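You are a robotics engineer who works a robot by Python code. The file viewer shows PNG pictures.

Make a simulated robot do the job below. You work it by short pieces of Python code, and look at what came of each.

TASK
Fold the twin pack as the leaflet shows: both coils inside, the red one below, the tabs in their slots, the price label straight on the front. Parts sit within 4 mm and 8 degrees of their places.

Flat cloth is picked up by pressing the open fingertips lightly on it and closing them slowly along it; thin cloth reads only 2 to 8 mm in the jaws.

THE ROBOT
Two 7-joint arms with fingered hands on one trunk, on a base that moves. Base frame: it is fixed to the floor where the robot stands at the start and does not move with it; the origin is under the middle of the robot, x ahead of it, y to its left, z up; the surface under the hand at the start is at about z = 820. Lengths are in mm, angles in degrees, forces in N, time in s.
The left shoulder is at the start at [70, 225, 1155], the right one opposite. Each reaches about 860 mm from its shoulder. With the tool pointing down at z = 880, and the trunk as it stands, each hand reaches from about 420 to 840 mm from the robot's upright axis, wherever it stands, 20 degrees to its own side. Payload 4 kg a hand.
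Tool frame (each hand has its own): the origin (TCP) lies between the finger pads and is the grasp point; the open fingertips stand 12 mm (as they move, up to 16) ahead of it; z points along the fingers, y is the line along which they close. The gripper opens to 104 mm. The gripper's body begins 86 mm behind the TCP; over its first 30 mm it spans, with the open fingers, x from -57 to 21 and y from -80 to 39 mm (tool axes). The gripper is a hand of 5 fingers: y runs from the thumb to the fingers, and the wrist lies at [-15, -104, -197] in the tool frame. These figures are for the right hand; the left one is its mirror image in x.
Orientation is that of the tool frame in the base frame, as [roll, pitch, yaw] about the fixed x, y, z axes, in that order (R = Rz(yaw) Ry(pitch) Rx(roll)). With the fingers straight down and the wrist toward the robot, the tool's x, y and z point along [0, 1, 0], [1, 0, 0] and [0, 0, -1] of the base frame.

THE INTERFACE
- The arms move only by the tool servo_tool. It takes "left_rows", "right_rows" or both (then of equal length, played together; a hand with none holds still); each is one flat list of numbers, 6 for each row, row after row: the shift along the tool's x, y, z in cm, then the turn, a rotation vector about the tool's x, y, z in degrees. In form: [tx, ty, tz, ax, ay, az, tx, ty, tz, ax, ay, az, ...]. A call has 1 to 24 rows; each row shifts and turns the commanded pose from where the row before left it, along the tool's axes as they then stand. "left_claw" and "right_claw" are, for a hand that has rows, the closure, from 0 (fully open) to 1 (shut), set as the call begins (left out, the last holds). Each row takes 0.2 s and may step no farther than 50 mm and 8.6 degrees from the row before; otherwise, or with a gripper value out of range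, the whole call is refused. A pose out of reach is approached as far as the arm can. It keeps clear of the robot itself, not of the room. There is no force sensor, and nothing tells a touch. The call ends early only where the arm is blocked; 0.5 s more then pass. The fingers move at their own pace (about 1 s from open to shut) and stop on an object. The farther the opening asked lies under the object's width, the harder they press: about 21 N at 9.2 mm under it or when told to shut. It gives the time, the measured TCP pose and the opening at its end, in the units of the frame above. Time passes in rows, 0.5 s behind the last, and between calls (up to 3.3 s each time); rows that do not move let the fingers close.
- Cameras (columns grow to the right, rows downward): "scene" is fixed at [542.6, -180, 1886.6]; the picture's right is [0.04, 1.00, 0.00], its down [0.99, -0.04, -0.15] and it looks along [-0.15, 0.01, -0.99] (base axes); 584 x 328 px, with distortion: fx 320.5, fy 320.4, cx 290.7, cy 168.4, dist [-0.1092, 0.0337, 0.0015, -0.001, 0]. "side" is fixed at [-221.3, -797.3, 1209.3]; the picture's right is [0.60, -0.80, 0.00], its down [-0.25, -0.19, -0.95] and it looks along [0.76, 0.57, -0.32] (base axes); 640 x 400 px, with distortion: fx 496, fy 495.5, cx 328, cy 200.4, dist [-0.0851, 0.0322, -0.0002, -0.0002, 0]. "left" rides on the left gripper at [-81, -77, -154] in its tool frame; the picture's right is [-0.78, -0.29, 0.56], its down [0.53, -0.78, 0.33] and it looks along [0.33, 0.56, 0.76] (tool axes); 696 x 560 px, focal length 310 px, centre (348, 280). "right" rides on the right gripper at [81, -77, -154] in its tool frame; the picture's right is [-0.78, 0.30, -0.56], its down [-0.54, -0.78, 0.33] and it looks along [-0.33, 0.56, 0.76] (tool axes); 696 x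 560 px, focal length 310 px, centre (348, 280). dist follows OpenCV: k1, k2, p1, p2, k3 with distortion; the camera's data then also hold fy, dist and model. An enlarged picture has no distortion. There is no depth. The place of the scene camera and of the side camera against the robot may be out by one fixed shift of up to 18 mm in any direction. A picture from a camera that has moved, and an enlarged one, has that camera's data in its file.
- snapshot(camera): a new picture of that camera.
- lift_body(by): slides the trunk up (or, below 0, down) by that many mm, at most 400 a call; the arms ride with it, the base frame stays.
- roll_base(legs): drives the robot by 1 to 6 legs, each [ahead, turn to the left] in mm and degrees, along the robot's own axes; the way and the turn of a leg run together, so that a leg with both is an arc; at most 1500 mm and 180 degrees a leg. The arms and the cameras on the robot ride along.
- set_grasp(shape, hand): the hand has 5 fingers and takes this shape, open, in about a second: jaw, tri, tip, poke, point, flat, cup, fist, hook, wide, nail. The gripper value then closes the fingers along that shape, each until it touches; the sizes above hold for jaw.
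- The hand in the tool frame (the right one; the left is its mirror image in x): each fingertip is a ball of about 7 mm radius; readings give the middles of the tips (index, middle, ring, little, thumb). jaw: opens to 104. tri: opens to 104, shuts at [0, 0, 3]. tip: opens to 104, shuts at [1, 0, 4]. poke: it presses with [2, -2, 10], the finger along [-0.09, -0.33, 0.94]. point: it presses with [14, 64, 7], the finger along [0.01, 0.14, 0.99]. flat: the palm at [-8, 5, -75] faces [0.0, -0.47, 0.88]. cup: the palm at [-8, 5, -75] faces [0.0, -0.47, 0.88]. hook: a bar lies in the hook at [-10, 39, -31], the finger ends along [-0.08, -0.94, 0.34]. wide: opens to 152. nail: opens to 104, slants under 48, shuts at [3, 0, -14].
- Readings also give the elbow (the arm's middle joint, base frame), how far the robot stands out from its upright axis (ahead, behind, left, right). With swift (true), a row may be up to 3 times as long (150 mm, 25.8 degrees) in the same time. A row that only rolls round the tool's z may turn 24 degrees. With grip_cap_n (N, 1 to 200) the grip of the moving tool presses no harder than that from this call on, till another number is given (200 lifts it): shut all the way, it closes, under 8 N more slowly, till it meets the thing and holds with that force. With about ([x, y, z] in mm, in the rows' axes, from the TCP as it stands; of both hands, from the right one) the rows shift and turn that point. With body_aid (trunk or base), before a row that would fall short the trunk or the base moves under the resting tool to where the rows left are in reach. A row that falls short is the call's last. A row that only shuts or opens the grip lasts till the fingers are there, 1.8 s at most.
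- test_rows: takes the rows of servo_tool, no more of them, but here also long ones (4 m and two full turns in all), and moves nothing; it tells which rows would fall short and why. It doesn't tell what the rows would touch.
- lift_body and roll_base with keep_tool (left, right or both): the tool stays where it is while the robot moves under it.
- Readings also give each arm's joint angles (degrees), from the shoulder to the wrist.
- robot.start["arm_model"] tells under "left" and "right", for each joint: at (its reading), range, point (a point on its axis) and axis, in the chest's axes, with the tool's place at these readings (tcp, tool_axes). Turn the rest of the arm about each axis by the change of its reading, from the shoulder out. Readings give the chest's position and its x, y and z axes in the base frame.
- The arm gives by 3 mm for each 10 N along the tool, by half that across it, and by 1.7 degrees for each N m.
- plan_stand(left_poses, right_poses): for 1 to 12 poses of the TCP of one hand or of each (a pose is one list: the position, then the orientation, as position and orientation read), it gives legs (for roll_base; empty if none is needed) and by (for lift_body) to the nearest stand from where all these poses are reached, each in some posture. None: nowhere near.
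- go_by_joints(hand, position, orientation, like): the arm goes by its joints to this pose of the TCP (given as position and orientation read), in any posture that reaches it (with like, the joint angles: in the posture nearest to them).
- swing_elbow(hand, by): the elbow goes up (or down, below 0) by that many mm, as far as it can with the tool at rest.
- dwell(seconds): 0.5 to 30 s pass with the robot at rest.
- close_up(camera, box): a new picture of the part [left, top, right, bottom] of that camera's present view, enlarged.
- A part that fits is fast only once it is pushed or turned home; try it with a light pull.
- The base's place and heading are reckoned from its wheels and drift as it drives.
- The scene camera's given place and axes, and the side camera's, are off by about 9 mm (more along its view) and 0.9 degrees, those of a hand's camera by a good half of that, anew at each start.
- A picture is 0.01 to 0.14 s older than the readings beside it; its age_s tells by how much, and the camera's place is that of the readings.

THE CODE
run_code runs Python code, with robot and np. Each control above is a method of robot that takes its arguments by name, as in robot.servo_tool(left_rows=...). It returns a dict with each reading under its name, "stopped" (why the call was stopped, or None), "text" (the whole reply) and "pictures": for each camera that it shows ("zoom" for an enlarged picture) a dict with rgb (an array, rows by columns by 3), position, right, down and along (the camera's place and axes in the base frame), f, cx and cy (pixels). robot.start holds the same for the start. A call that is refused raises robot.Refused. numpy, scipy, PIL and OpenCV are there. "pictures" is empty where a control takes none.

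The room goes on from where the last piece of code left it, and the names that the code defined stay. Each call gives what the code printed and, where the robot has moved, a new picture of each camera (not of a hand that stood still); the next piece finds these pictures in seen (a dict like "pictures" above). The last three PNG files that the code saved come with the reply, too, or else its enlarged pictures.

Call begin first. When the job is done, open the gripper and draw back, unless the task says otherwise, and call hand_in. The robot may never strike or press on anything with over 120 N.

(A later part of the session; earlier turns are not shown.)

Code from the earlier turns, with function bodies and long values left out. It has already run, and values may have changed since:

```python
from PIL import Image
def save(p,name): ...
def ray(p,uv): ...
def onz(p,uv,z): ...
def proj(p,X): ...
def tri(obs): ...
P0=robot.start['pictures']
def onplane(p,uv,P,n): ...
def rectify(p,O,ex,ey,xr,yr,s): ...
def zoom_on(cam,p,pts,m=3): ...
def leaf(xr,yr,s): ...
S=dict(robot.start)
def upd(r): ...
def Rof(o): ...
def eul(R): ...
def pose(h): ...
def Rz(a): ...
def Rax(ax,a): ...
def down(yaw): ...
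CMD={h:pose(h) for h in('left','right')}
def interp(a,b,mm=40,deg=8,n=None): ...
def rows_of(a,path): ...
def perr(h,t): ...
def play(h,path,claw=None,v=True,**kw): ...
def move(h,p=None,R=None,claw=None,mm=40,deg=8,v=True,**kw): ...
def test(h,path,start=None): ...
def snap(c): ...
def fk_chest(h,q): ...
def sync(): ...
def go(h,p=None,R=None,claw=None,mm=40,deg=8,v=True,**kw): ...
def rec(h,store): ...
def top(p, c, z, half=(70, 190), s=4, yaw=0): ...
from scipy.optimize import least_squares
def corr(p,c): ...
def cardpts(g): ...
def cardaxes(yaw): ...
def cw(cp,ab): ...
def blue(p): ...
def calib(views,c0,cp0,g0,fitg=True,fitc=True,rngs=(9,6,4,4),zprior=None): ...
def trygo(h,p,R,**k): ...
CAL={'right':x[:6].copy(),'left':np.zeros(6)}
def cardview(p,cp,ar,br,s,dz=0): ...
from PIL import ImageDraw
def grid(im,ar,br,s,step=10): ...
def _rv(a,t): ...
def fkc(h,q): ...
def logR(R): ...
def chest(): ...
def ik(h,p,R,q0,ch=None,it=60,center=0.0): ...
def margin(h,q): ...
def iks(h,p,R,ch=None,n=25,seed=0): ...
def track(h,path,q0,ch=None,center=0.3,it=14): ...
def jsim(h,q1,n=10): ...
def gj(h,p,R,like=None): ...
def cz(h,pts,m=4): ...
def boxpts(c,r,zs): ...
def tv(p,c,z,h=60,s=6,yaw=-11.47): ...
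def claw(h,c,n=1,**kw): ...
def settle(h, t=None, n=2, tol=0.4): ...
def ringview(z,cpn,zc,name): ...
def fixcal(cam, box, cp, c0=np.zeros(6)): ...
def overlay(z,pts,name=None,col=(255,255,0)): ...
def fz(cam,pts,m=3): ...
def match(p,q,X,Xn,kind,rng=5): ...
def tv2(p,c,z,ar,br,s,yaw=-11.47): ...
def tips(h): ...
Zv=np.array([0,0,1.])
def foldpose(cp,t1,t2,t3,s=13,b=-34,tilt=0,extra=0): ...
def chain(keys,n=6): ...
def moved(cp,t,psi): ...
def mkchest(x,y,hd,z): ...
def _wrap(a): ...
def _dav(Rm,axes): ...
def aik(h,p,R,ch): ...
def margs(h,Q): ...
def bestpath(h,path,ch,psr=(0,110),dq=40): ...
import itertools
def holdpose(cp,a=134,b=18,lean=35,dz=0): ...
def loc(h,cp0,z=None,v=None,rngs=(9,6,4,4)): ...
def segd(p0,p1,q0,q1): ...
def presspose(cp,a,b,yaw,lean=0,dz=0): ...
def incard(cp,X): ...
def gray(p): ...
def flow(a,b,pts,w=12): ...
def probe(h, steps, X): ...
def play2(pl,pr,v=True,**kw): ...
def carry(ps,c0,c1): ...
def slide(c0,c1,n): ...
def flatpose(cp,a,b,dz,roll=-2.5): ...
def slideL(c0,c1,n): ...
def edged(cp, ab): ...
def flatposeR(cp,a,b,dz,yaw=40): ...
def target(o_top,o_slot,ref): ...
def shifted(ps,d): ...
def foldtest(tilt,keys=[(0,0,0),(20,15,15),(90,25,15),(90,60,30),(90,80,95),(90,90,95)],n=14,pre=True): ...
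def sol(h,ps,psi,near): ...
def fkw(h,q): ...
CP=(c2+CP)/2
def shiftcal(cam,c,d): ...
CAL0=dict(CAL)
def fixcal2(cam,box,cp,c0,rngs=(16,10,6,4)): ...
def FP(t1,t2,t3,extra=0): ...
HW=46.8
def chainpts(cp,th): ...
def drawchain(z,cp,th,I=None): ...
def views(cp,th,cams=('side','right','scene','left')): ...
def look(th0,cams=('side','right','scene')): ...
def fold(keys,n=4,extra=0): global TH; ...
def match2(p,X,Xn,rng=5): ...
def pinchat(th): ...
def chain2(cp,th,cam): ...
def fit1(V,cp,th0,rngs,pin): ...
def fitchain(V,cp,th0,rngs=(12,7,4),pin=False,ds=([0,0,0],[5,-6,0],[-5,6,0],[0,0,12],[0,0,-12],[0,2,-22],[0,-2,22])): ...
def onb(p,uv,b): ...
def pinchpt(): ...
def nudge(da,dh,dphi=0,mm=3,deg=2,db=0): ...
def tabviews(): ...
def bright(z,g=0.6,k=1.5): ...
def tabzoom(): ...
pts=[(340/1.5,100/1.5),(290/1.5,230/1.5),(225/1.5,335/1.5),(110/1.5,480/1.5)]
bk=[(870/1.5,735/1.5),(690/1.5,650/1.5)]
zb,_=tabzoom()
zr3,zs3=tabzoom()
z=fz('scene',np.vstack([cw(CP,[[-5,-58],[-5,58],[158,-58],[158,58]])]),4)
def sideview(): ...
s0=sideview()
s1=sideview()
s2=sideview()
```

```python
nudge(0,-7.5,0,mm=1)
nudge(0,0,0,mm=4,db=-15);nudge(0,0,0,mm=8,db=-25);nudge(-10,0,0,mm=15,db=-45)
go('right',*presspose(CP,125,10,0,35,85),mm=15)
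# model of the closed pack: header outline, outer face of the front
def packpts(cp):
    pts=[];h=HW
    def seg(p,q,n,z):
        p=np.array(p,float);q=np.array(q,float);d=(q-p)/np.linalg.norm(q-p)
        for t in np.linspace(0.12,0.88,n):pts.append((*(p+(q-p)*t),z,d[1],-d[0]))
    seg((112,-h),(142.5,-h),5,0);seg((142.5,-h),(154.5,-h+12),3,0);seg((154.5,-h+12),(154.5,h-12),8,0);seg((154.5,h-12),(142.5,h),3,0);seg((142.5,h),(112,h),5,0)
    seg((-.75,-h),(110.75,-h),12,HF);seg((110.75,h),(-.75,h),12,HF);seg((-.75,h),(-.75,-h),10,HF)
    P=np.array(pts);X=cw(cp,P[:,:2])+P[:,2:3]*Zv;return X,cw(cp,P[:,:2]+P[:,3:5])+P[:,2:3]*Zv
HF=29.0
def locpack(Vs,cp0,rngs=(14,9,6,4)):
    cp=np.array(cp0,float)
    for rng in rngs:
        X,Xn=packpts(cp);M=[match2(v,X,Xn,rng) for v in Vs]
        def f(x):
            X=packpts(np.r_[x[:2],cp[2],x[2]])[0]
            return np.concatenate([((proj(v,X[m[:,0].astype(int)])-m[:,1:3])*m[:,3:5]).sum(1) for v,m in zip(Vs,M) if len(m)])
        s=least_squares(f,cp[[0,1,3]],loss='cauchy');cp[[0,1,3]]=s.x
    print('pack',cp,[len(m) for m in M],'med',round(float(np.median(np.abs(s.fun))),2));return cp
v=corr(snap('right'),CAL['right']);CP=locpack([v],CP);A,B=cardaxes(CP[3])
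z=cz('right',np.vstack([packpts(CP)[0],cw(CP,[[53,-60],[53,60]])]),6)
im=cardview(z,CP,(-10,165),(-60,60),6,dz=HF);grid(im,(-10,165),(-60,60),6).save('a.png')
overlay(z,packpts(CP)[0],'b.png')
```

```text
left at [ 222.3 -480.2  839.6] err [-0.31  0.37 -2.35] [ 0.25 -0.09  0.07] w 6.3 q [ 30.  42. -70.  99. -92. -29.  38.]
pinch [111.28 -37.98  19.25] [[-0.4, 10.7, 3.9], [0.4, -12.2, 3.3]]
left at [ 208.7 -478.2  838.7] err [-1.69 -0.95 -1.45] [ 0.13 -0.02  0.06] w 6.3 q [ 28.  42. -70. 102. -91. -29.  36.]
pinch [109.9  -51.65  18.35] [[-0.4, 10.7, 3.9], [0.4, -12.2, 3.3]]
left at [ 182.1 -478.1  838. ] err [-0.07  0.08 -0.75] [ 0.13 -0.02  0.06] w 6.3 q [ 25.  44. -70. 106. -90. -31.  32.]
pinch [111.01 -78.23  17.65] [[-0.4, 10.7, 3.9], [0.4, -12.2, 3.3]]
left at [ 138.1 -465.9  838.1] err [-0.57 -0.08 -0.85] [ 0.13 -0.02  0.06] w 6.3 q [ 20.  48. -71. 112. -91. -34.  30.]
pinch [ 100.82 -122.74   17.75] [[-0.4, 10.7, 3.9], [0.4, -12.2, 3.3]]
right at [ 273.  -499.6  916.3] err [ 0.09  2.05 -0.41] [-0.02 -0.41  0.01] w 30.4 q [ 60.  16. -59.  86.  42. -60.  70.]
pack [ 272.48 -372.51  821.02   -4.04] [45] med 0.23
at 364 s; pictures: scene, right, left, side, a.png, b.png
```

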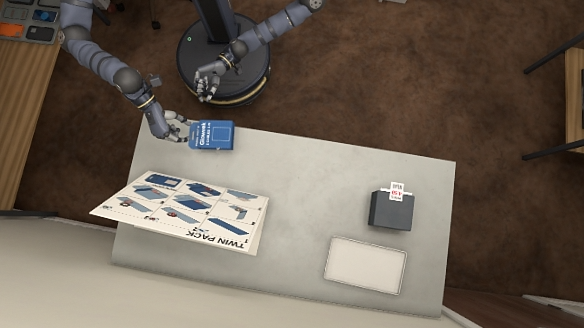

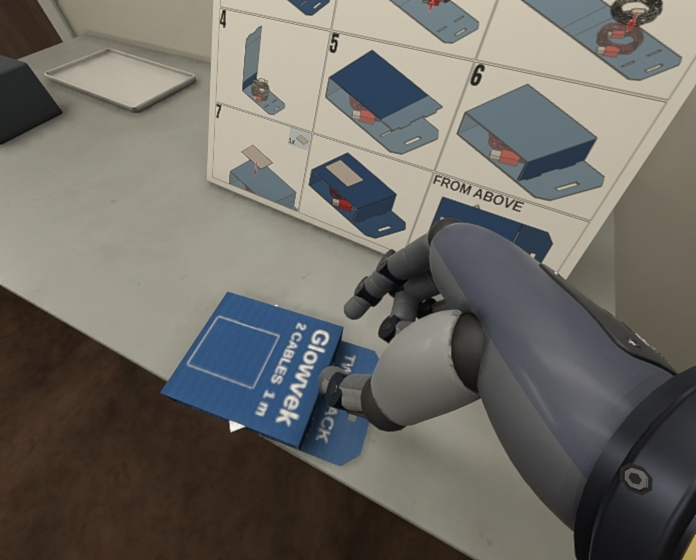

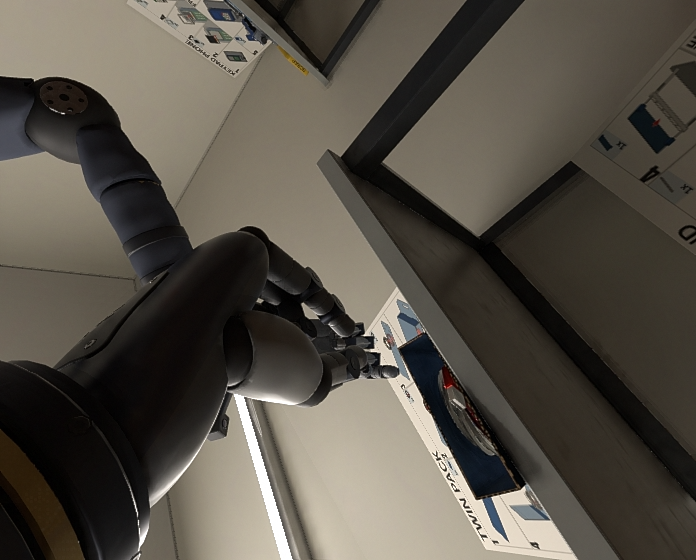

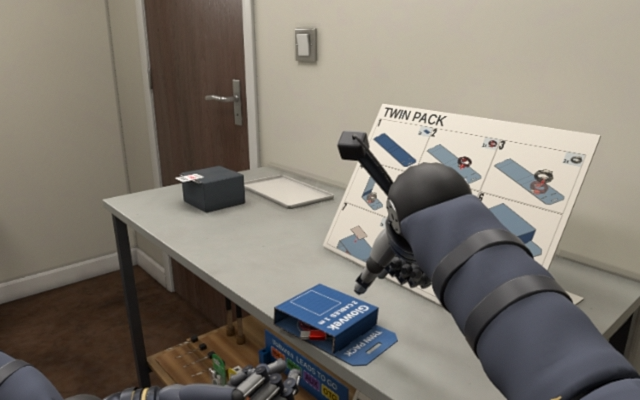

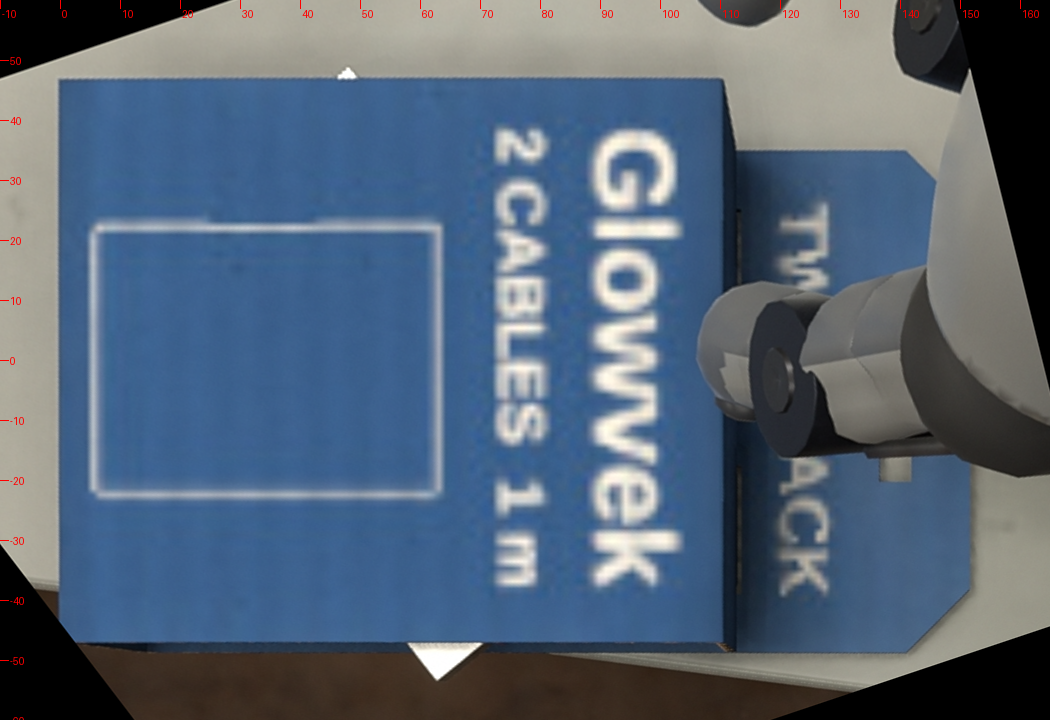

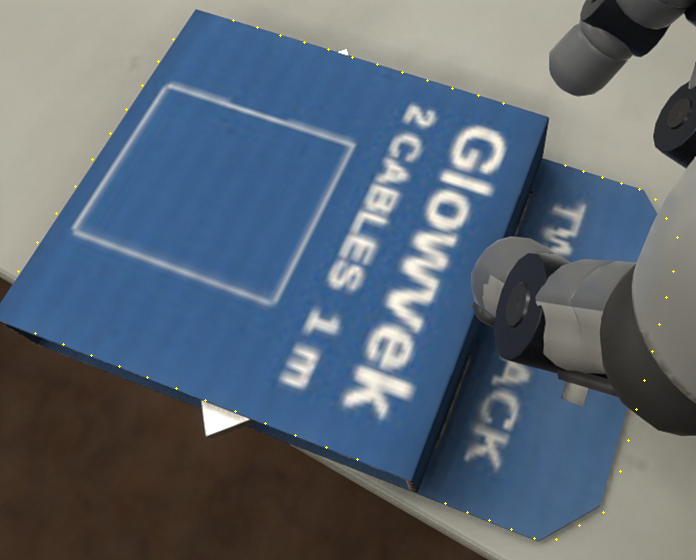

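```python
ps=flatposeR(CP,68,0,HF+45,yaw=25)
go('right',CMD['right'][0]+[-30,-10,10],mm=20)
go('right',ps[0]+[0,0,25],ps[1],mm=20,deg=6)
upd(robot.set_grasp(shape='flat',hand='right'));claw('right',0,n=3);print(S['right_fingertips'])
go('right',*flatposeR(CP,68,0,HF+14,yaw=25),mm=12)
print(incard(CP,tips('right')))
```

```text
right at [ 242.8 -509.7  925. ] err [0.29 2.15 0.89] [-0.01 -0.25  0.02] w 30.4 q [ 59.  20. -60.  94.  42. -64.  74.]
right at [ 165.3 -473.1  906.3] err [-1.33  3.    0.82] [-0.06 -0.13 -0.14] w 30.4 q [ 71.  10. -76.  98.  42. -83.  58.]
[[11.7, 95.6, -24.2], [-9.5, 105.4, -20.3], [-32.8, 97.2, -25.0], [-55.2, 74.9, -36.2], [40.7, 55.6, -47.4]]
right at [ 163.3 -472.6  850.8] err [0.67 2.5  0.32] [-0.12 -0.26  0.16] w 0.0 q [ 66.  10. -79.  96.  36. -78.  58.]
[[ 56.8  -19.9   53.69]
 [ 71.91  -2.12  49.68]
 [ 96.77  -0.07  52.83]
 [126.22 -10.52  65.53]
 [ 47.33 -68.27  77.13]]
at 370 s; pictures: scene, right, side
```

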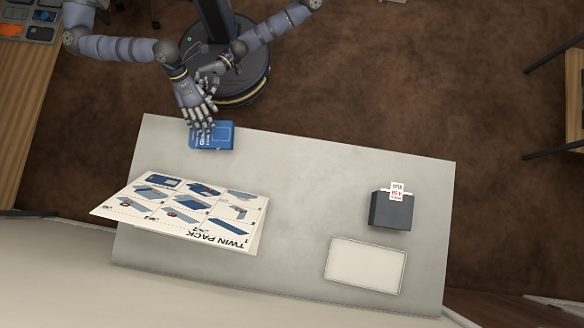

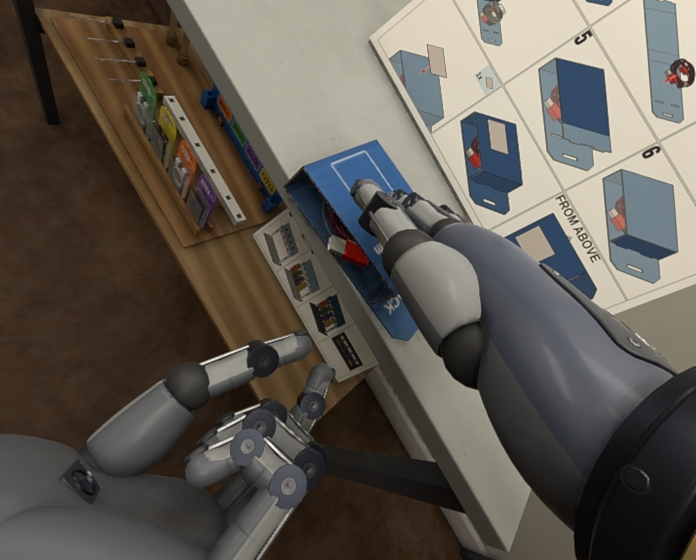

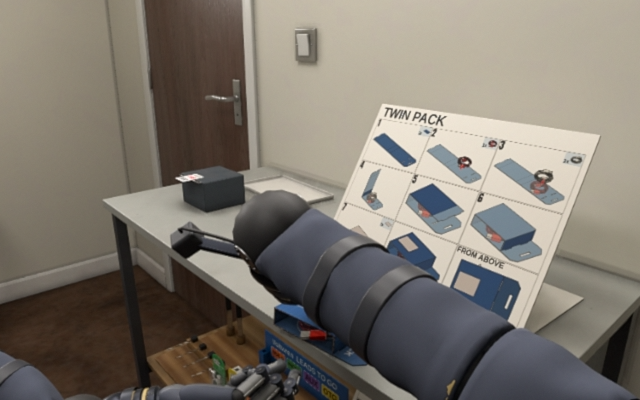

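```python
go('left',CMD['left'][0]-20*B-15*Zv,mm=12);go('left',CMD['left'][0]-170*A,mm=25)
move('right',CMD['right'][0]-6*A+4*B-10*Zv,mm=5);hh=incard(CP,tips('right'))[1];print(hh)
move('right',CMD['right'][0]-(hh[2]-HF-7+3)*Zv,mm=1.5);print(incard(CP,tips('right'))[:3],S['right_fingertips'][1])
move('right',CMD['right'][0]+15*B,mm=2)
c=CP.copy();c[:3]+=13*B
c=locpack([corr(snap('right'),CAL['right'])],c);print(incard(CP,c[:3]))
```

```text
left at [ 118.6 -465.   822.6] err [-1.02  0.43 -0.35] [ 0.25 -0.09  0.07] w 6.3 q [ 18.  48. -72. 112. -95. -37.  31.]
left at [ 130.9 -294.7  822.6] err [-1.33 -0.3  -0.35] [ 0.25 -0.09  0.17] w 6.3 q [  21.   71.  -77.  106. -116.  -49.   68.]
right at [ 168.  -466.2  841.2] err [ 0.38  1.8  -0.08] [-0.12 -0.26  0.16] w 0.0 q [ 65.   9. -80.  94.  35. -76.  58.]
[65.2   2.12 40.08]
right at [ 167.7 -465.4  835. ] err [ 0.68  1.   -0.96] [-0.35  0.08  0.06] w 0.0 q [ 64.  10. -80.  94.  34. -76.  58.]
[[ 49.28 -16.24  38.58]
 [ 63.38   3.68  35.41]
 [ 89.2    3.66  37.65]] [-9.5, 107.7, -21.1]
right at [ 183.4 -467.   834.4] err [-0.06  1.54 -0.36] [-0.4   0.49 -0.14] w 0.0 q [ 65.   9. -79.  91.  35. -74.  56.]
pack [ 282.87 -372.98  821.02   -3.1 ] [25] med 0.22
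[-0.27 10.41  0.  ]
at 377 s; pictures: scene, right, left, side
```

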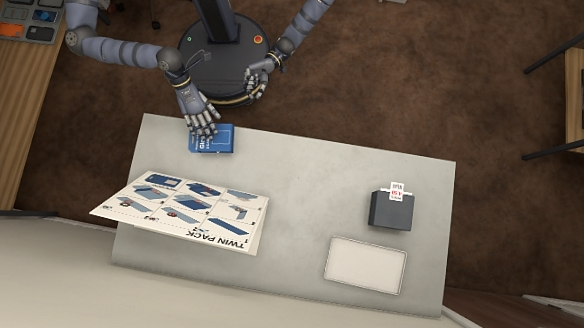

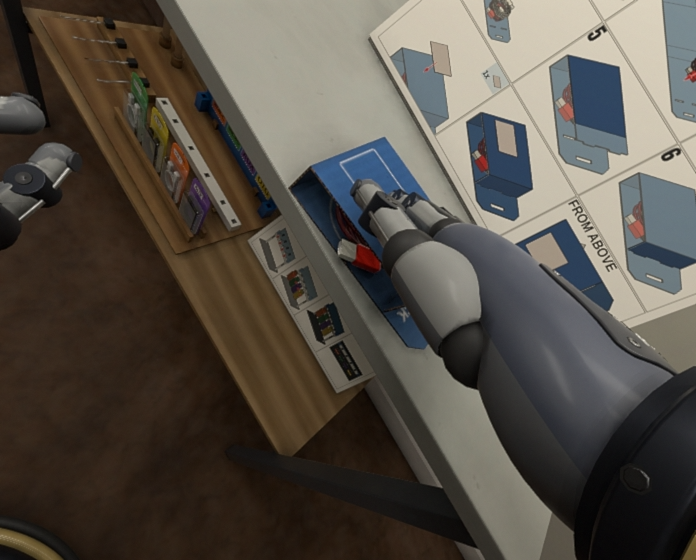

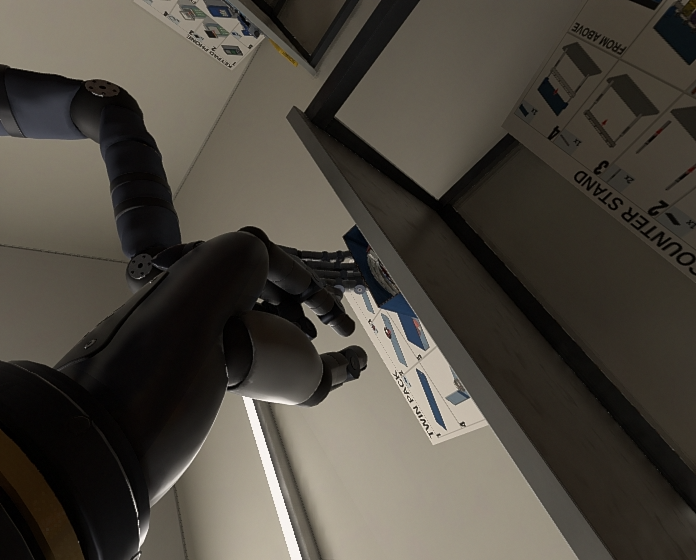

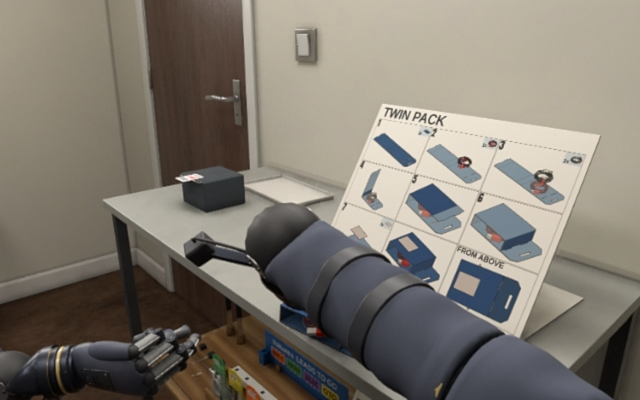

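```python
move('right',CMD['right'][0]+28*B,mm=2.5)
move('right',CMD['right'][0]+8*Zv,mm=3,v=False);move('right',CMD['right'][0]+80*Zv,mm=20)
upd(robot.set_grasp(shape='tip',hand='right'));claw('right',0.7,n=3)
c[:3]+=27*B
go('right',*presspose(c,135,5,0,35,85),mm=20,deg=6)
CP=locpack([corr(snap('right'),CAL['right'])],c);A,B=cardaxes(CP[3]);print(edged(CP,[[0,-46.8],[142,-46.8]]))
z=cz('right',np.vstack([packpts(CP)[0],cw(CP,[[53,-60],[53,60]])]),6)
im=cardview(z,CP,(-10,165),(-60,60),6,dz=HF);grid(im,(-10,165),(-60,60),6).save('a.png')
z=fz('side',np.vstack([cw(CP,[[0,-50],[0,50],[155,-50],[155,50]]),cw(CP,[[0,50],[110,50]])+[0,0,32]]),4);bright(z,0.7).save('b.png')
r=robot.close_up(camera='side',box=[165,155,265,220]); save(r['pictures']['zoom'],'c.png')
```

```text
right at [ 209.6 -469.6  835.6] err [ 1.67  2.17 -1.56] [-0.33  0.3  -0.14] w 0.0 q [ 66.   8. -79.  85.  37. -70.  53.]
right at [ 211.4 -469.2  922.4] err [-0.13  1.77 -0.36] [-0.15 -0.16  0.06] w 0.0 q [ 74.   7. -74.  88.  45. -79.  51.]
right at [ 308.  -514.2  914.5] err [-0.61  2.24  1.39] [ 0.19 -0.17 -0.21] w 28.2 q [ 62.  14. -59.  77.  46. -56.  64.]
pack [ 316.5  -374.18  821.02   -8.4 ] [43] med 0.43
[33.11 40.88]
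at 387 s; pictures: scene, right, side, a.png, b.png, c.png
```

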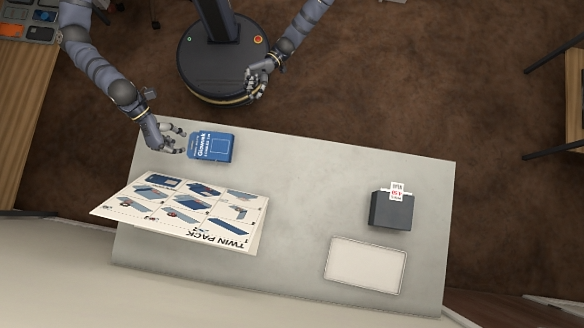

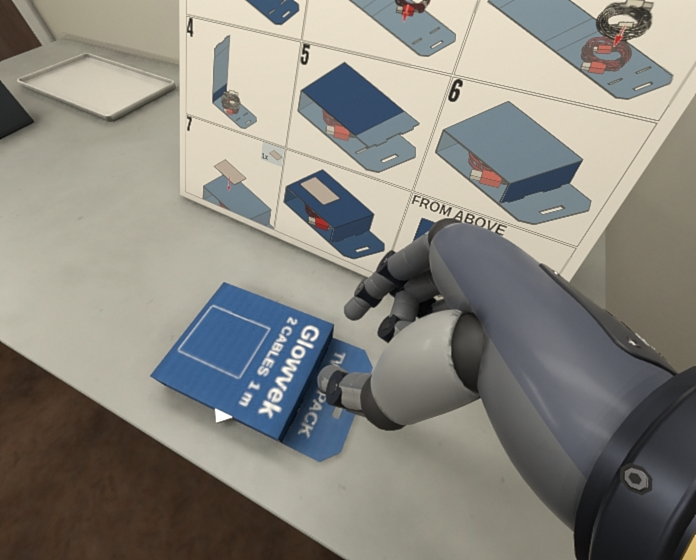

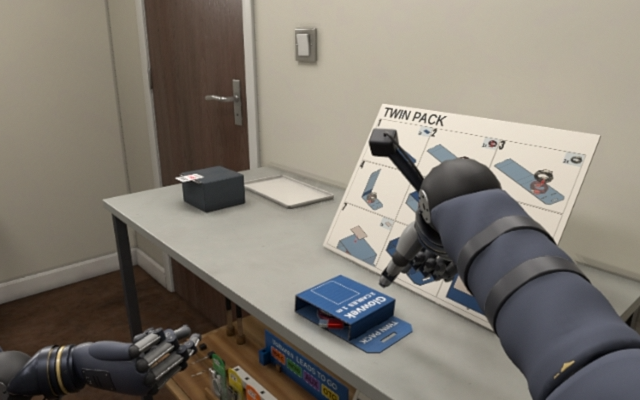

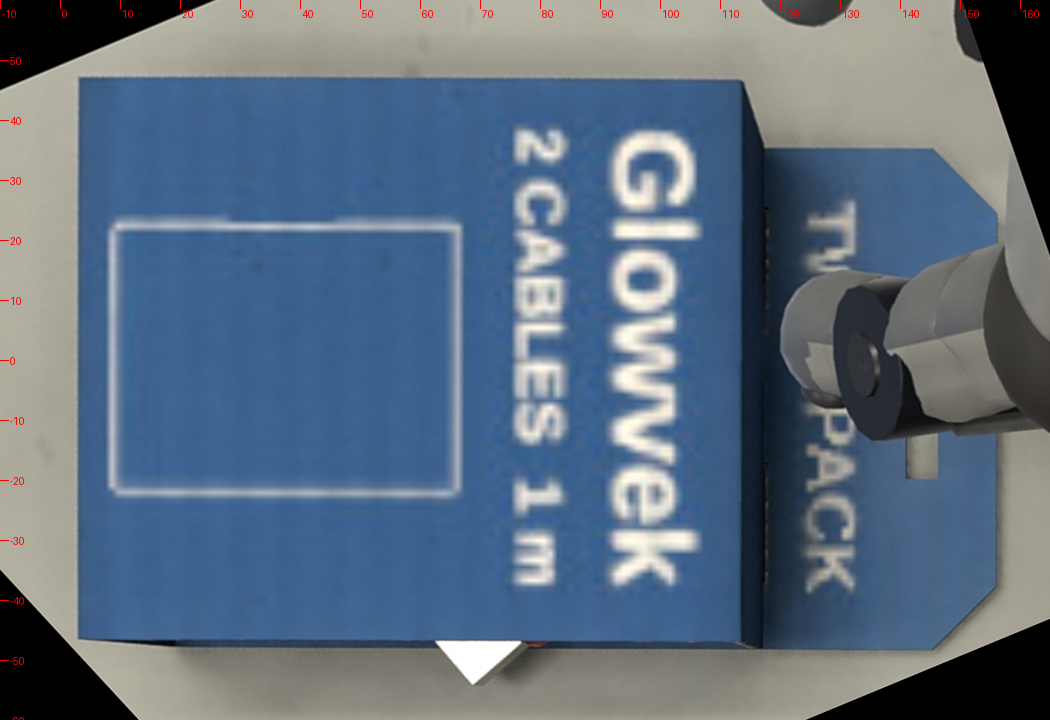

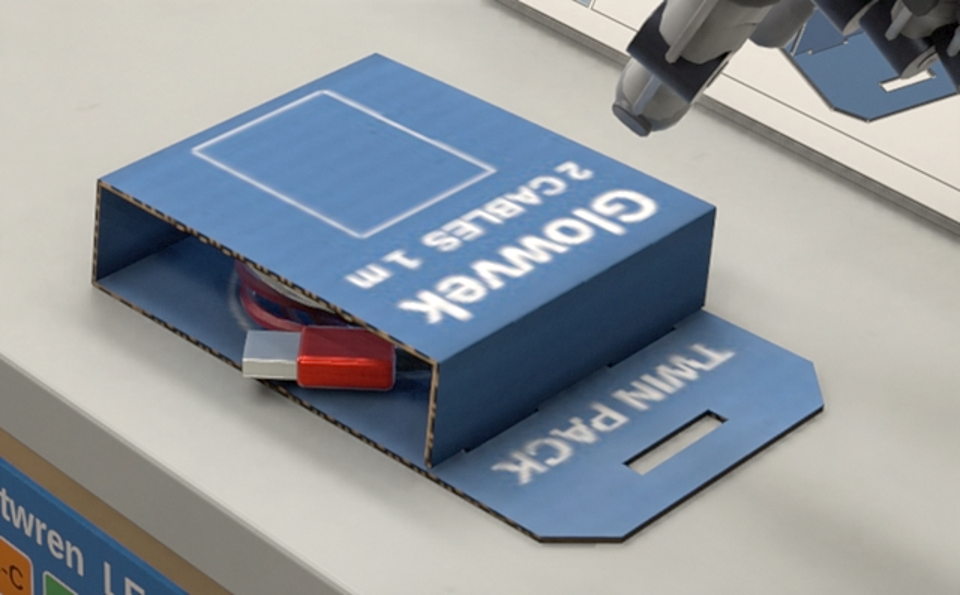

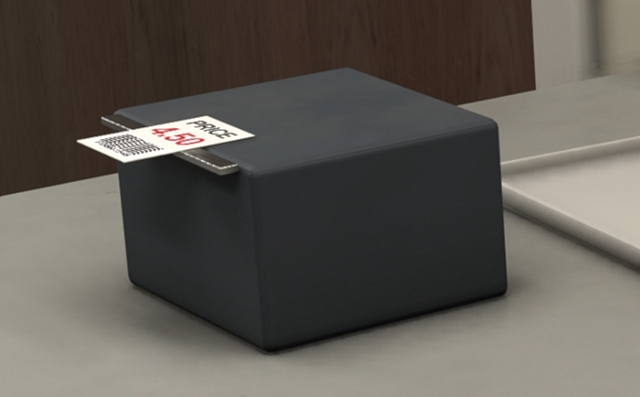

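```python
CP[:3]+=3.4*A
l0=corr(P0['left'],CAL['left']);s0=corr(P0['scene'],CAL0['scene'])
zl_=corr(robot.close_up(camera='side',box=[165,155,265,220])['pictures']['zoom'],CAL['side'])
zc_=corr(robot.close_up(camera='scene',box=[365,175,430,212])['pictures']['zoom'],CAL['scene']);save(zc_,'a.png')
print(tri([(l0,(391,495)),(corr(P0['side'],CAL0['side']),(197,173.5))]),tri([(l0,(432,491)),(corr(P0['side'],CAL0['side']),(204.5,176.5))]))
for uv in[(77,141),(126,162),(255,135),(207,116)]:print(onz(zl_,uv,890))
```

```text
(array([511.96, 148.28, 906.11]), [1.05, 1.05]) (array([504.69, 110.82, 905.57]), [1.36, 1.36])
[476.27 185.57 890.  ]
[468.21 144.17 890.  ]
[521.03 132.45 890.  ]
[528.98 171.89 890.  ]
at 387 s; pictures: a.png
```

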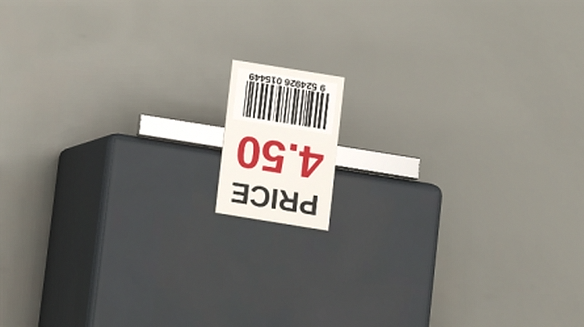

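```python
LC=[]
for us,uc in[((77,141),(345,77)),((126,162),(232,59)),((255,135),(215,213)),((207,116),(328,231))]:
    X,e=tri([(zl_,us),(zc_,uc)]);LC.append(X);print(X,e)
LC=np.array(LC);print(np.linalg.norm(LC-np.roll(LC,1,0),axis=1))
LE=LC[:2].mean(0);LD=LC[2:].mean(0)-LE;print(LE,LD,np.degrees(np.arctan2(LD[1],LD[0])))
def labpose(E,D,Nn,depth=9,tilt=0):
    # E: middle of the barcode end, D: along the label, Nn: its upper normal
    D=D/np.linalg.norm(D);y=-Nn;R=np.stack([np.cross(y,D),y,D],1)@Rax([0,1,0],tilt)
    return E+depth*D-R@np.array([0,0,3.5]),R
def placepose(cp,ang,dz=0,depth=9,tilt=0,da=0,db=0):
    A,B=cardaxes(cp[3]);D=np.cos(np.radians(ang))*A-np.sin(np.radians(ang))*Zv;Nn=np.sin(np.radians(ang))*A+np.cos(np.radians(ang))*Zv
    F=np.array(cp[:3])+(61.8+da)*A+db*B+(HF+dz)*Zv
    return labpose(F-55*D,D,Nn,depth,tilt)
LD[2]=0;res=[]
for tilt in(0,-20):
  pk=labpose(LE,LD,Zv,tilt=tilt);pl_=placepose(CP,24,tilt=tilt)
  path=[shifted(pk,[-60,10,0]),pk]+interp(shifted(pk,[-40,5,30]),shifted(pl_,[0,40,80]),60,12)+[pl_]
  for x_,y_,hd,z_ in itertools.product((-260,-180),(-200,-80,40),(-35,-20),(1150,1250)):
    ch=mkchest(x_,y_,hd,z_);b=bestpath('left',path,ch,psr=(0,100),dq=45);rr=aik('right',*presspose(CP,55,0,0,35,HF),ch)
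    if b is not None and rr is not None:res.append((round(b[0]),tilt,x_,y_,hd,z_,round(margs('right',rr[0]).max()),np.round(b[1][[1,-1]]).astype(int).tolist(),b[3][[1,-1]].tolist()))
res.sort(key=lambda r:-r[0])
for r_ in res[:20]:print(r_)
```

```text
[462.63 167.37 896.28] [0.91, 0.91]
[455.02 127.86 896.1 ] [1.32, 1.32]
[508.6  117.87 895.34] [0.87, 0.87]
[516.44 156.83 895.34] [0.95, 0.95]
[54.84 40.24 54.51 39.74]
[458.82 147.62 896.19] [ 53.7  -10.27  -0.85] -10.82645226929031
(30, 0, -260, -200, -20, 1250, 54, [[-5, 44, 11, 87, -134, 37, -2], [48, 21, -55, 73, -112, 70, -43]], [54.0, 54.0])
(28, 0, -260, -200, -35, 1250, 30, [[-27, 36, 41, 91, -126, 38, -13], [29, 34, -31, 89, -119, 76, -40]], [54.0, 48.0])
(28, 0, -260, -200, -20, 1150, 56, [[-10, 59, 13, 98, -131, 43, 14], [59, 26, -59, 82, -105, 76, -33]], [66.0, 60.0])
(22, 0, -260, -80, -35, 1250, 32, [[4, 5, 52, 102, 25, -61, 149], [39, 14, -29, 70, 47, -78, 138]], [0.0, 30.0])
(21, 0, -260, -200, -35, 1150, 35, [[-22, 36, 53, 102, -129, 58, -10], [40, 42, -36, 97, -110, 82, -29]], [42.0, 54.0])
(20, 0, -180, -200, -20, 1250, 48, [[-19, 33, 26, 102, -137, 43, -7], [32, 17, -41, 91, -129, 81, -37]], [48.0, 36.0])
(17, -20, -180, -80, -20, 1250, 59, [[27, 65, -62, 111, -2, -66, -83], [71, 9, -103, 81, 52, -46, -154]], [90.0, 90.0])
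(16, 0, -260, -80, -35, 1150, 40, [[-24, 43, 33, 113, -147, 55, 21], [47, 18, -33, 80, -126, 87, -32]], [54.0, 36.0])
(16, 0, -180, -80, -20, 1250, 59, [[-1, -1, 31, 110, 20, -60, 156], [37, -5, -36, 70, 36, -81, 138]], [0.0, 18.0])
(16, -20, -180, 40, -35, 1250, 39, [[14, 63, -50, 116, -4, -82, -77], [68, 9, -94, 69, 51, -50, -154]], [84.0, 84.0])
(15, 0, -260, -80, -20, 1250, 59, [[10, 6, 28, 95, 19, -57, 157], [48, -8, -30, 47, 40, -75, 126]], [0.0, 18.0])
(14, -20, -260, -80, -35, 1250, 32, [[-11, 71, -20, 104, 2, -57, -83], [73, 30, -102, 83, 57, -41, -158]], [96.0, 96.0])
(13, 0, -180, -200, -35, 1250, 45, [[-20, 13, 59, 104, -130, 56, -32], [14, 23, -18, 105, -134, 87, -37]], [30.0, 30.0])
(13, -20, -180, -200, -20, 1250, 48, [[-19, 62, -7, 107, 2, -47, -103], [68, 30, -102, 102, 45, -48, -154]], [84.0, 90.0])
(11, 0, -260, -80, -20, 1150, 66, [[6, 49, -3, 106, -151, 56, 28], [64, 5, -60, 59, -110, 74, -35]], [54.0, 54.0])
(11, 0, -180, -200, -20, 1150, 38, [[-13, 31, 36, 113, -136, 64, -7], [39, 17, -38, 100, -124, 93, -28]], [36.0, 36.0])
(11, 0, -180, -80, -35, 1250, 50, [[-15, 4, 46, 115, -150, 56, -19], [25, 4, -19, 87, -149, 88, -41]], [18.0, 12.0])
(11, -20, -260, -80, -35, 1150, 40, [[-27, 70, 12, 115, 15, -65, -101], [83, 34, -100, 92, 65, -50, -159]], [84.0, 96.0])
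(9, 0, -180, -80, -20, 1150, 49, [[-10, 41, 11, 122, -155, 62, 25], [55, 7, -57, 79, -120, 79, -22]], [48.0, 48.0])
(9, -20, -260, -200, -35, 1250, 30, [[5, 8, 59, 97, 14, -56, 163], [13, 1, 2, 101, 17, -87, 133]], [0.0, 0.0])
at 387 s; pictures: none, as the robot has not moved
```

```python
upd(robot.lift_body(by=110));sync()
go('right',[200,-600,1060],Rax([1,0,0],20)@down(0),mm=30,deg=6)
go('left',CMD['left'][0]+[30,60,90],mm=25)
PS=(np.array([210,-190,1030.]),labpose(LE,np.array([1,-0.15,0]),Zv)[1])
q=sol('left',PS,66,[0,50,0,100,-134,40,0]);print(q);jsim('left',q,8)
```

```text
right at [ 198.6 -598.9 1062.7] err [ 1.4 -1.1 -2.7] [-0.3   0.47  0.47] w 28.2 q [ 64.  31. -60. 108.  47. -77.  69.]
left at [ 159.8 -235.6 1022.7] err [ 1.   1.3 -0.8] [-0.12 -0.04 -0.01] w 6.3 q [  28.   84.  -73.  111. -118.  -45.   83.]
[  -5.89   59.2     0.09  122.56 -143.05   52.72   29.4 ]
[ 158. -236. 1024.] el [-227.   13. 1213.] wr [ -33. -121. 1011.]
[ 171. -268. 1019.] el [-221.    9. 1197.] wr [ -15. -145. 1023.]
[ 182. -291. 1018.] el [-218.    5. 1180.] wr [  -1. -165. 1037.]
[ 193. -303. 1018.] el [-218.    1. 1163.] wr [   9. -180. 1052.]
[ 203. -304. 1020.] el [-220.   -4. 1147.] wr [  16. -190. 1069.]
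[ 212. -293. 1023.] el [-225.  -10. 1130.] wr [  21. -195. 1086.]
[ 217. -270. 1026.] el [-233.  -16. 1114.] wr [  21. -194. 1103.]
[ 218. -235. 1029.] el [-243.  -22. 1099.] wr [  19. -187. 1119.]
[ 210. -190. 1030.] el [-256.  -28. 1086.] wr [  13. -176. 1134.]
at 392 s; pictures: scene, right, left, side
```

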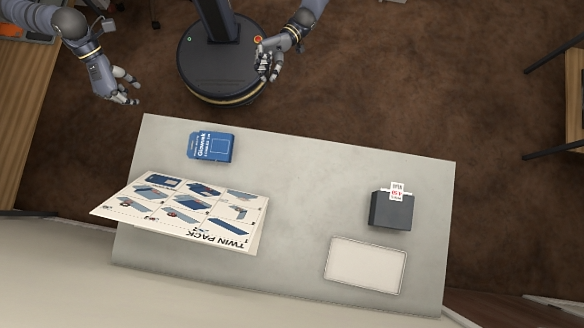

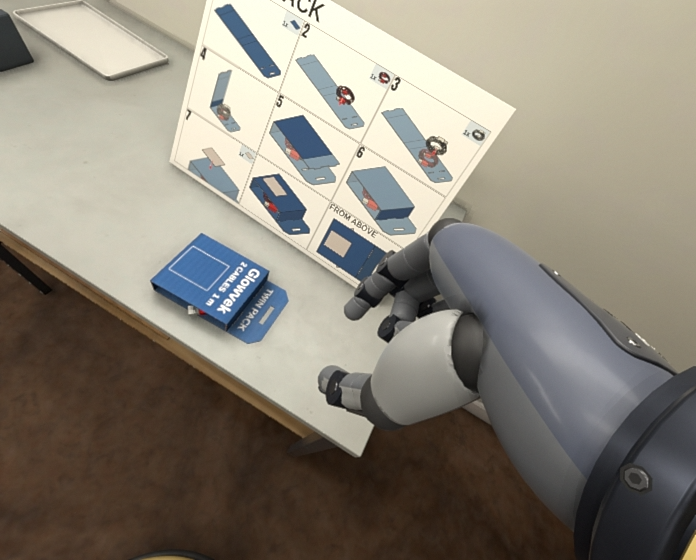

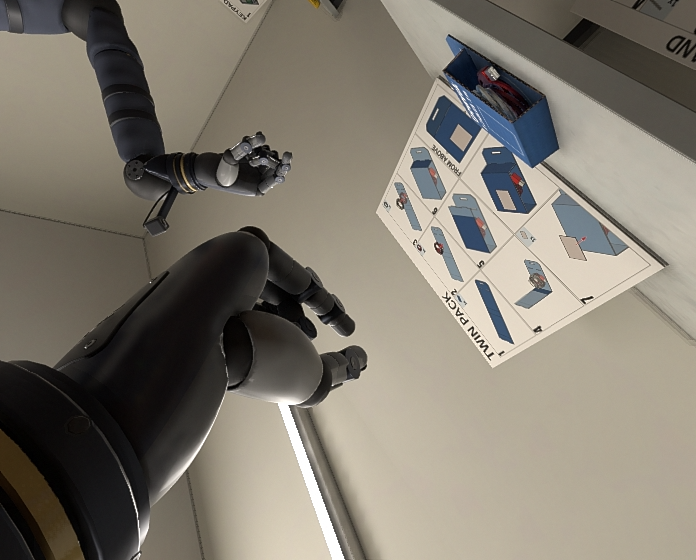

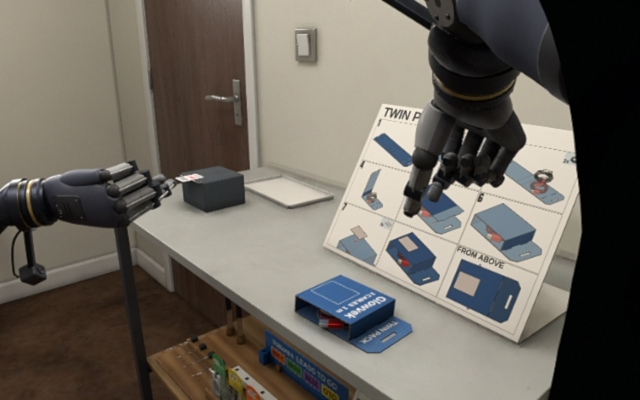

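```python
gj('left',*PS,like=q)
x0,y0,h0=S['robot x, y, heading'];d=np.array([-255-x0,-190-y0]);br=np.degrees(np.arctan2(d[1],d[0]));print(br,np.linalg.norm(d))
r=upd(robot.roll_base(legs=[[0,float(br-h0)],[float(np.linalg.norm(d)),0],[0,float(-20-br)]]));sync();print(r['text'])
```

```text
left at [ 209.4 -189.  1029.4] err [ 0.6 -1.   0.6] [ 0.1  -0.01  0.17] q [  -6.   60.    1.  123. -142.   52.   30.] elbow [-256.6, -31.2, 1084.0]
72.49447268275175 358.7127262866485
t: 404.6
left_position: [379.7, -22.0, 1029.8]
left_orientation: [-90.0, -0.2, -114.4]
left_gripper_width: 6.3
left_shape: tip
left_fingertips: [[-0.4, 10.7, 3.9], [8.3, -4.6, -46.9], [26.1, -7.2, -56.4], [36.3, -7.7, -62.8], [0.4, -12.2, 3.3]]
left_joint angles: [-6.5, 59.6, 0.7, 122.9, -142.5, 52.6, 29.5]
left_elbow: [-23.0, 259.4, 1086.6]
right_position: [258.7, -411.1, 1060.4]
right_orientation: [179.9, -20.1, 73.9]
right_gripper_width: 28.2
right_shape: tip
right_fingertips: [[-0.1, 23.5, 4.0], [-9.5, -4.6, -46.8], [-24.6, -7.4, -54.8], [-36.1, -8.6, -61.7], [-0.2, -24.0, 2.6]]
right_joint angles: [64.3, 31.2, -60.2, 107.9, 47.1, -77.5, 68.9]
right_elbow: [-72.8, -665.1, 1136.2]
trunk travel left (down, up): [-749.0, 191.0]
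robot x, y, heading: [-263.8, -195.9, -19.6]
stands out: [612.0, 270.0, 590.0, 456.0]
chest position: [-262.5, -193.6, 1253.8]
chest axes: [[0.9416, -0.3368, -0.0001], [0.3368, 0.9416, -0.0003], [0.0002, 0.0003, 1.0]]
at 405 s; pictures: scene, right, left, side
```

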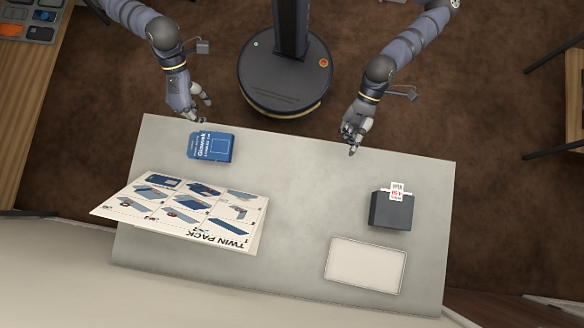

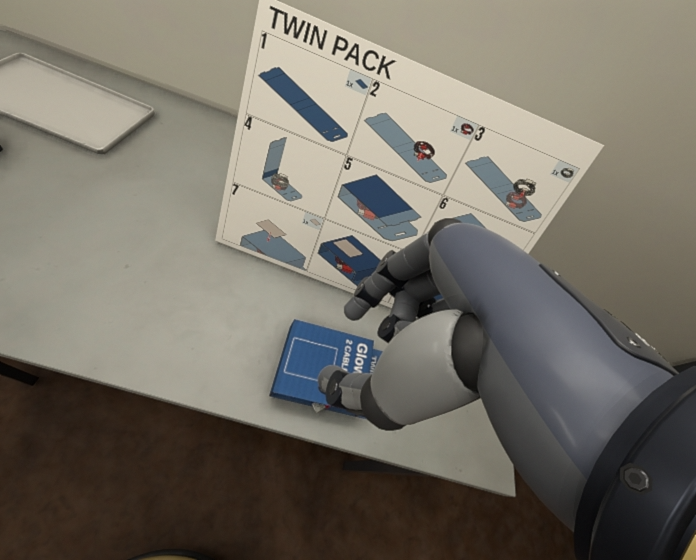

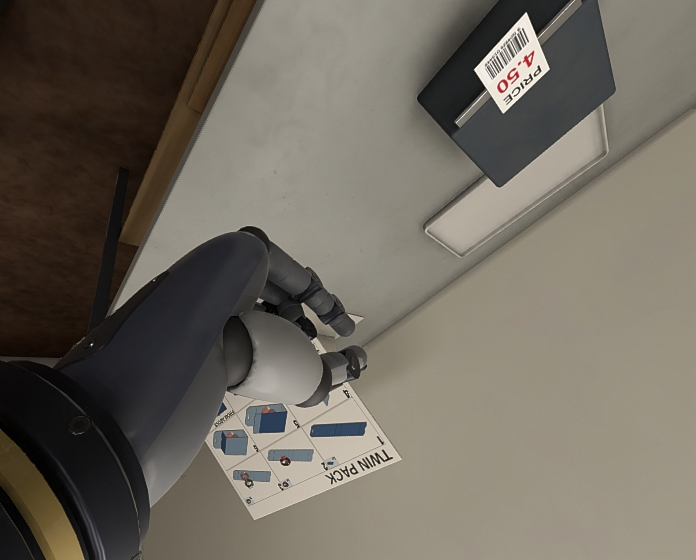

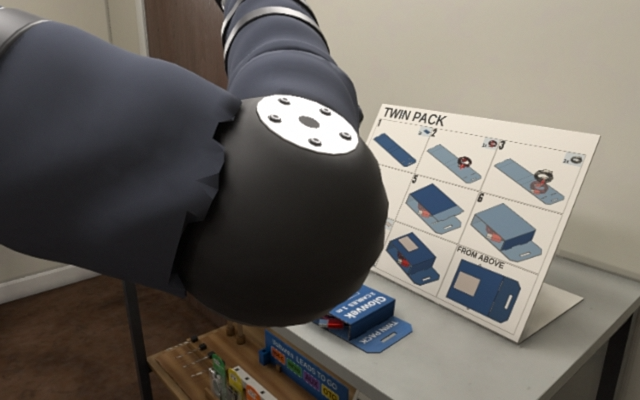

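```python
go('right',*presspose(CP,150,0,0,35,100),mm=25,deg=6)
r=upd(robot.swing_elbow(hand='right',by=-90));print(S['right_elbow'],S['right_joint angles'])
CPold=CP.copy()
vr=corr(snap('right'),CAL['right']);overlay(vr,packpts(CP)[0],'b.png')
claw('left',0.75,n=3)
pk=labpose(LE,LD,Zv);Dn=LD/np.linalg.norm(LD)
go('left',*shifted(pk,-80*Dn+[0,0,60]),mm=25,deg=6)
go('left',*shifted(pk,-70*Dn+[0,0,15]),mm=15);print(S['left_elbow'])
zl=cz('left',LC,25);overlay(zl,LC,'a.png',(0,255,0))
```

```text
right at [ 296.4 -527.7  931.9] err [-2.59 -0.23 -1.01] [-0.06  0.26 -0.22] w 28.2 q [ 50.  38. -54.  79.  78. -45.  23.]
[-119.2, -580.0, 1000.1] [34.2, 17.2, -14.3, 78.6, 53.4, -68.9, 10.4]
left at [385.5 162.3 956. ] err [ 0.15 -0.69  0.19] [ 0.26 -0.25  0.17] w 22.9 q [ -33.   57.   23.  107. -136.   33.   20.]
left at [395.1 161.  910.8] err [ 0.37 -1.27  0.39] [ 0.28 -0.15  0.17] w 22.9 q [ -26.   55.   14.  100. -139.   29.   19.]
[-91.2, 272.9, 1077.4]
at 414 s; pictures: scene, right, left, side, b.png, a.png
```

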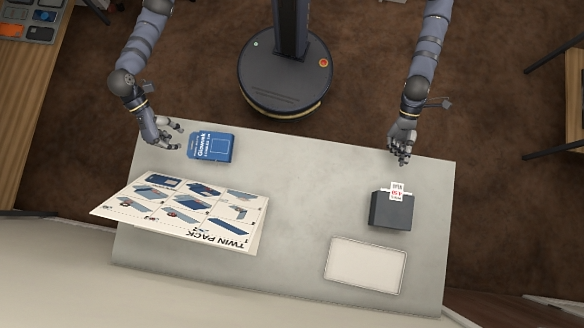

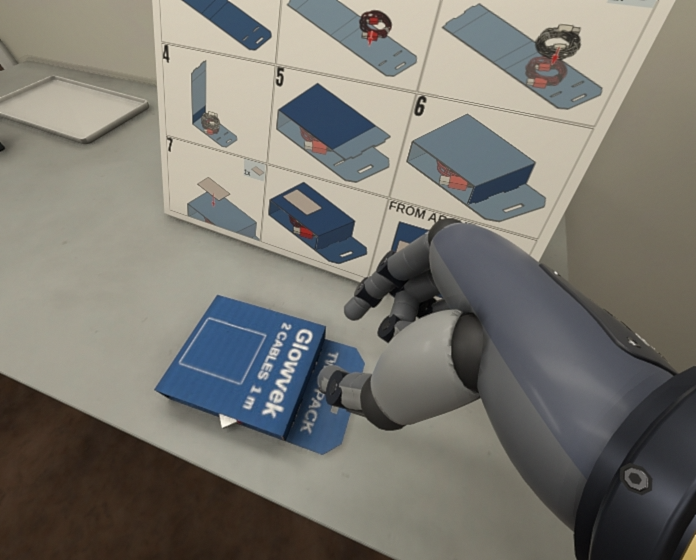

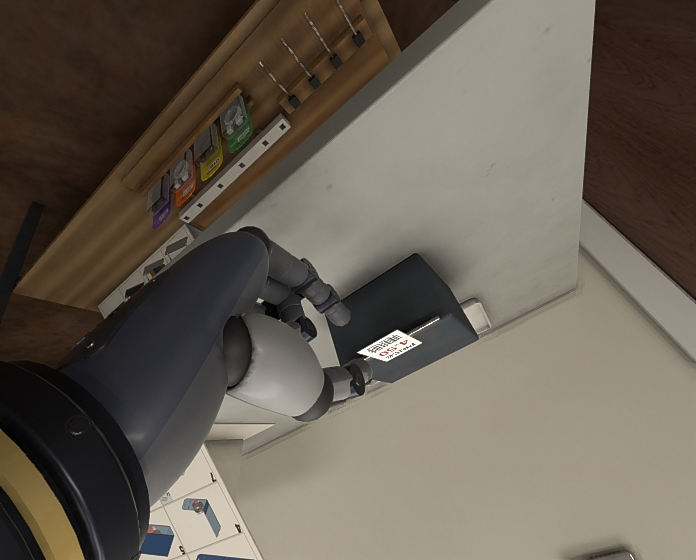

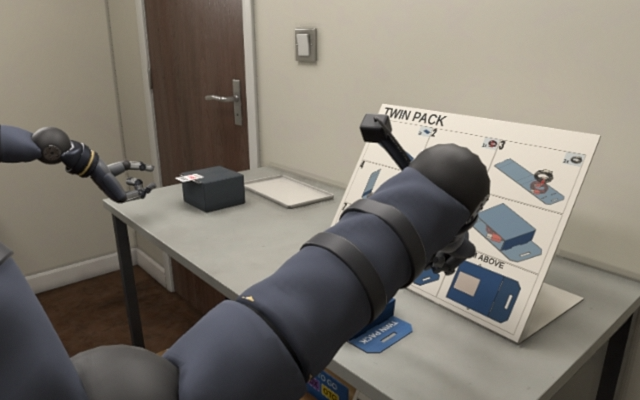

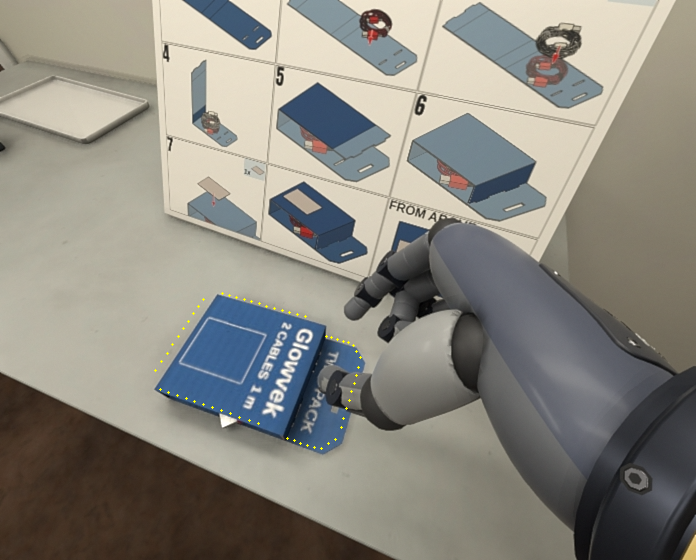

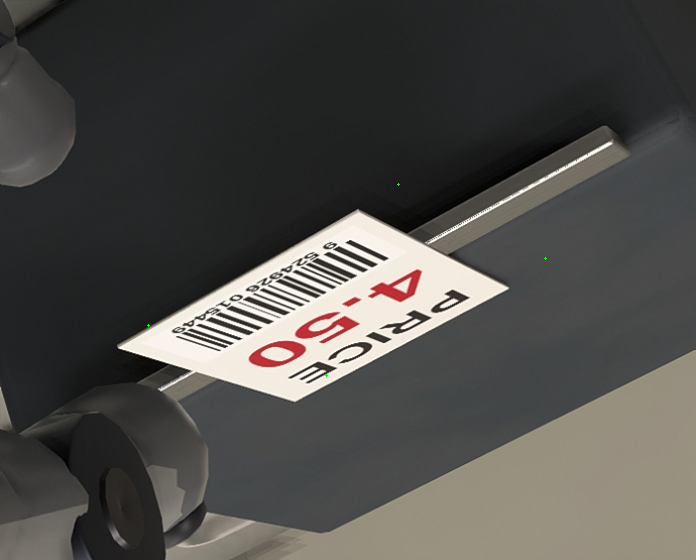

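```python
def labcorners(x):
    R=Rz(x[3]);return np.array(x[:3])+np.array([[0,20,0],[0,-20,0],[55,-20,0],[55,20,0]])@R.T
def fitlab(z,uvs,x0):
    s=least_squares(lambda x:(proj(z,labcorners(x))-np.array(uvs)).ravel(),x0);print(s.x,np.abs(s.fun).max());return s.x
XL1=fitlab(zl,[(359,211),(118,348),(298,402),(510,288)],np.r_[LE,-10.8])
LE=XL1[:3];Dn=Rz(XL1[3])[:,0];pk=labpose(LE,Dn,Zv)
go('left',*shifted(pk,-30*Dn),mm=10)
zl=cz('left',np.vstack([labcorners(XL1),tips('left')[[0,4]]]),16)
I=overlay(zl,labcorners(XL1),None,(0,255,0));d=ImageDraw.Draw(I)
for T in tips('left')[[0,4]]:
    u,v=proj(zl,T)[0];r_=7*zl['f']/((T-zl['position'])@zl['along']);d.ellipse([u-r_,v-r_,u+r_,v+r_],outline=(255,255,0))
I.save('a.png')
r=robot.close_up(camera='side',box=[135,150,235,215]); save(r['pictures']['zoom'],'b.png')
r=robot.close_up(camera='scene',box=[365,160,440,208]); save(r['pictures']['zoom'],'c.png')
```

```text
[461.16 139.52 895.31 -11.24] 1.4920245235603602
left at [437.5 144.7 893.3] err [-0.37 -0.4   2.01] [ 0.16 -0.23 -0.24] w 22.9 q [ -12.   54.    2.   91. -139.   29.   18.]
at 416 s; pictures: scene, left, side, a.png, b.png, c.png
```

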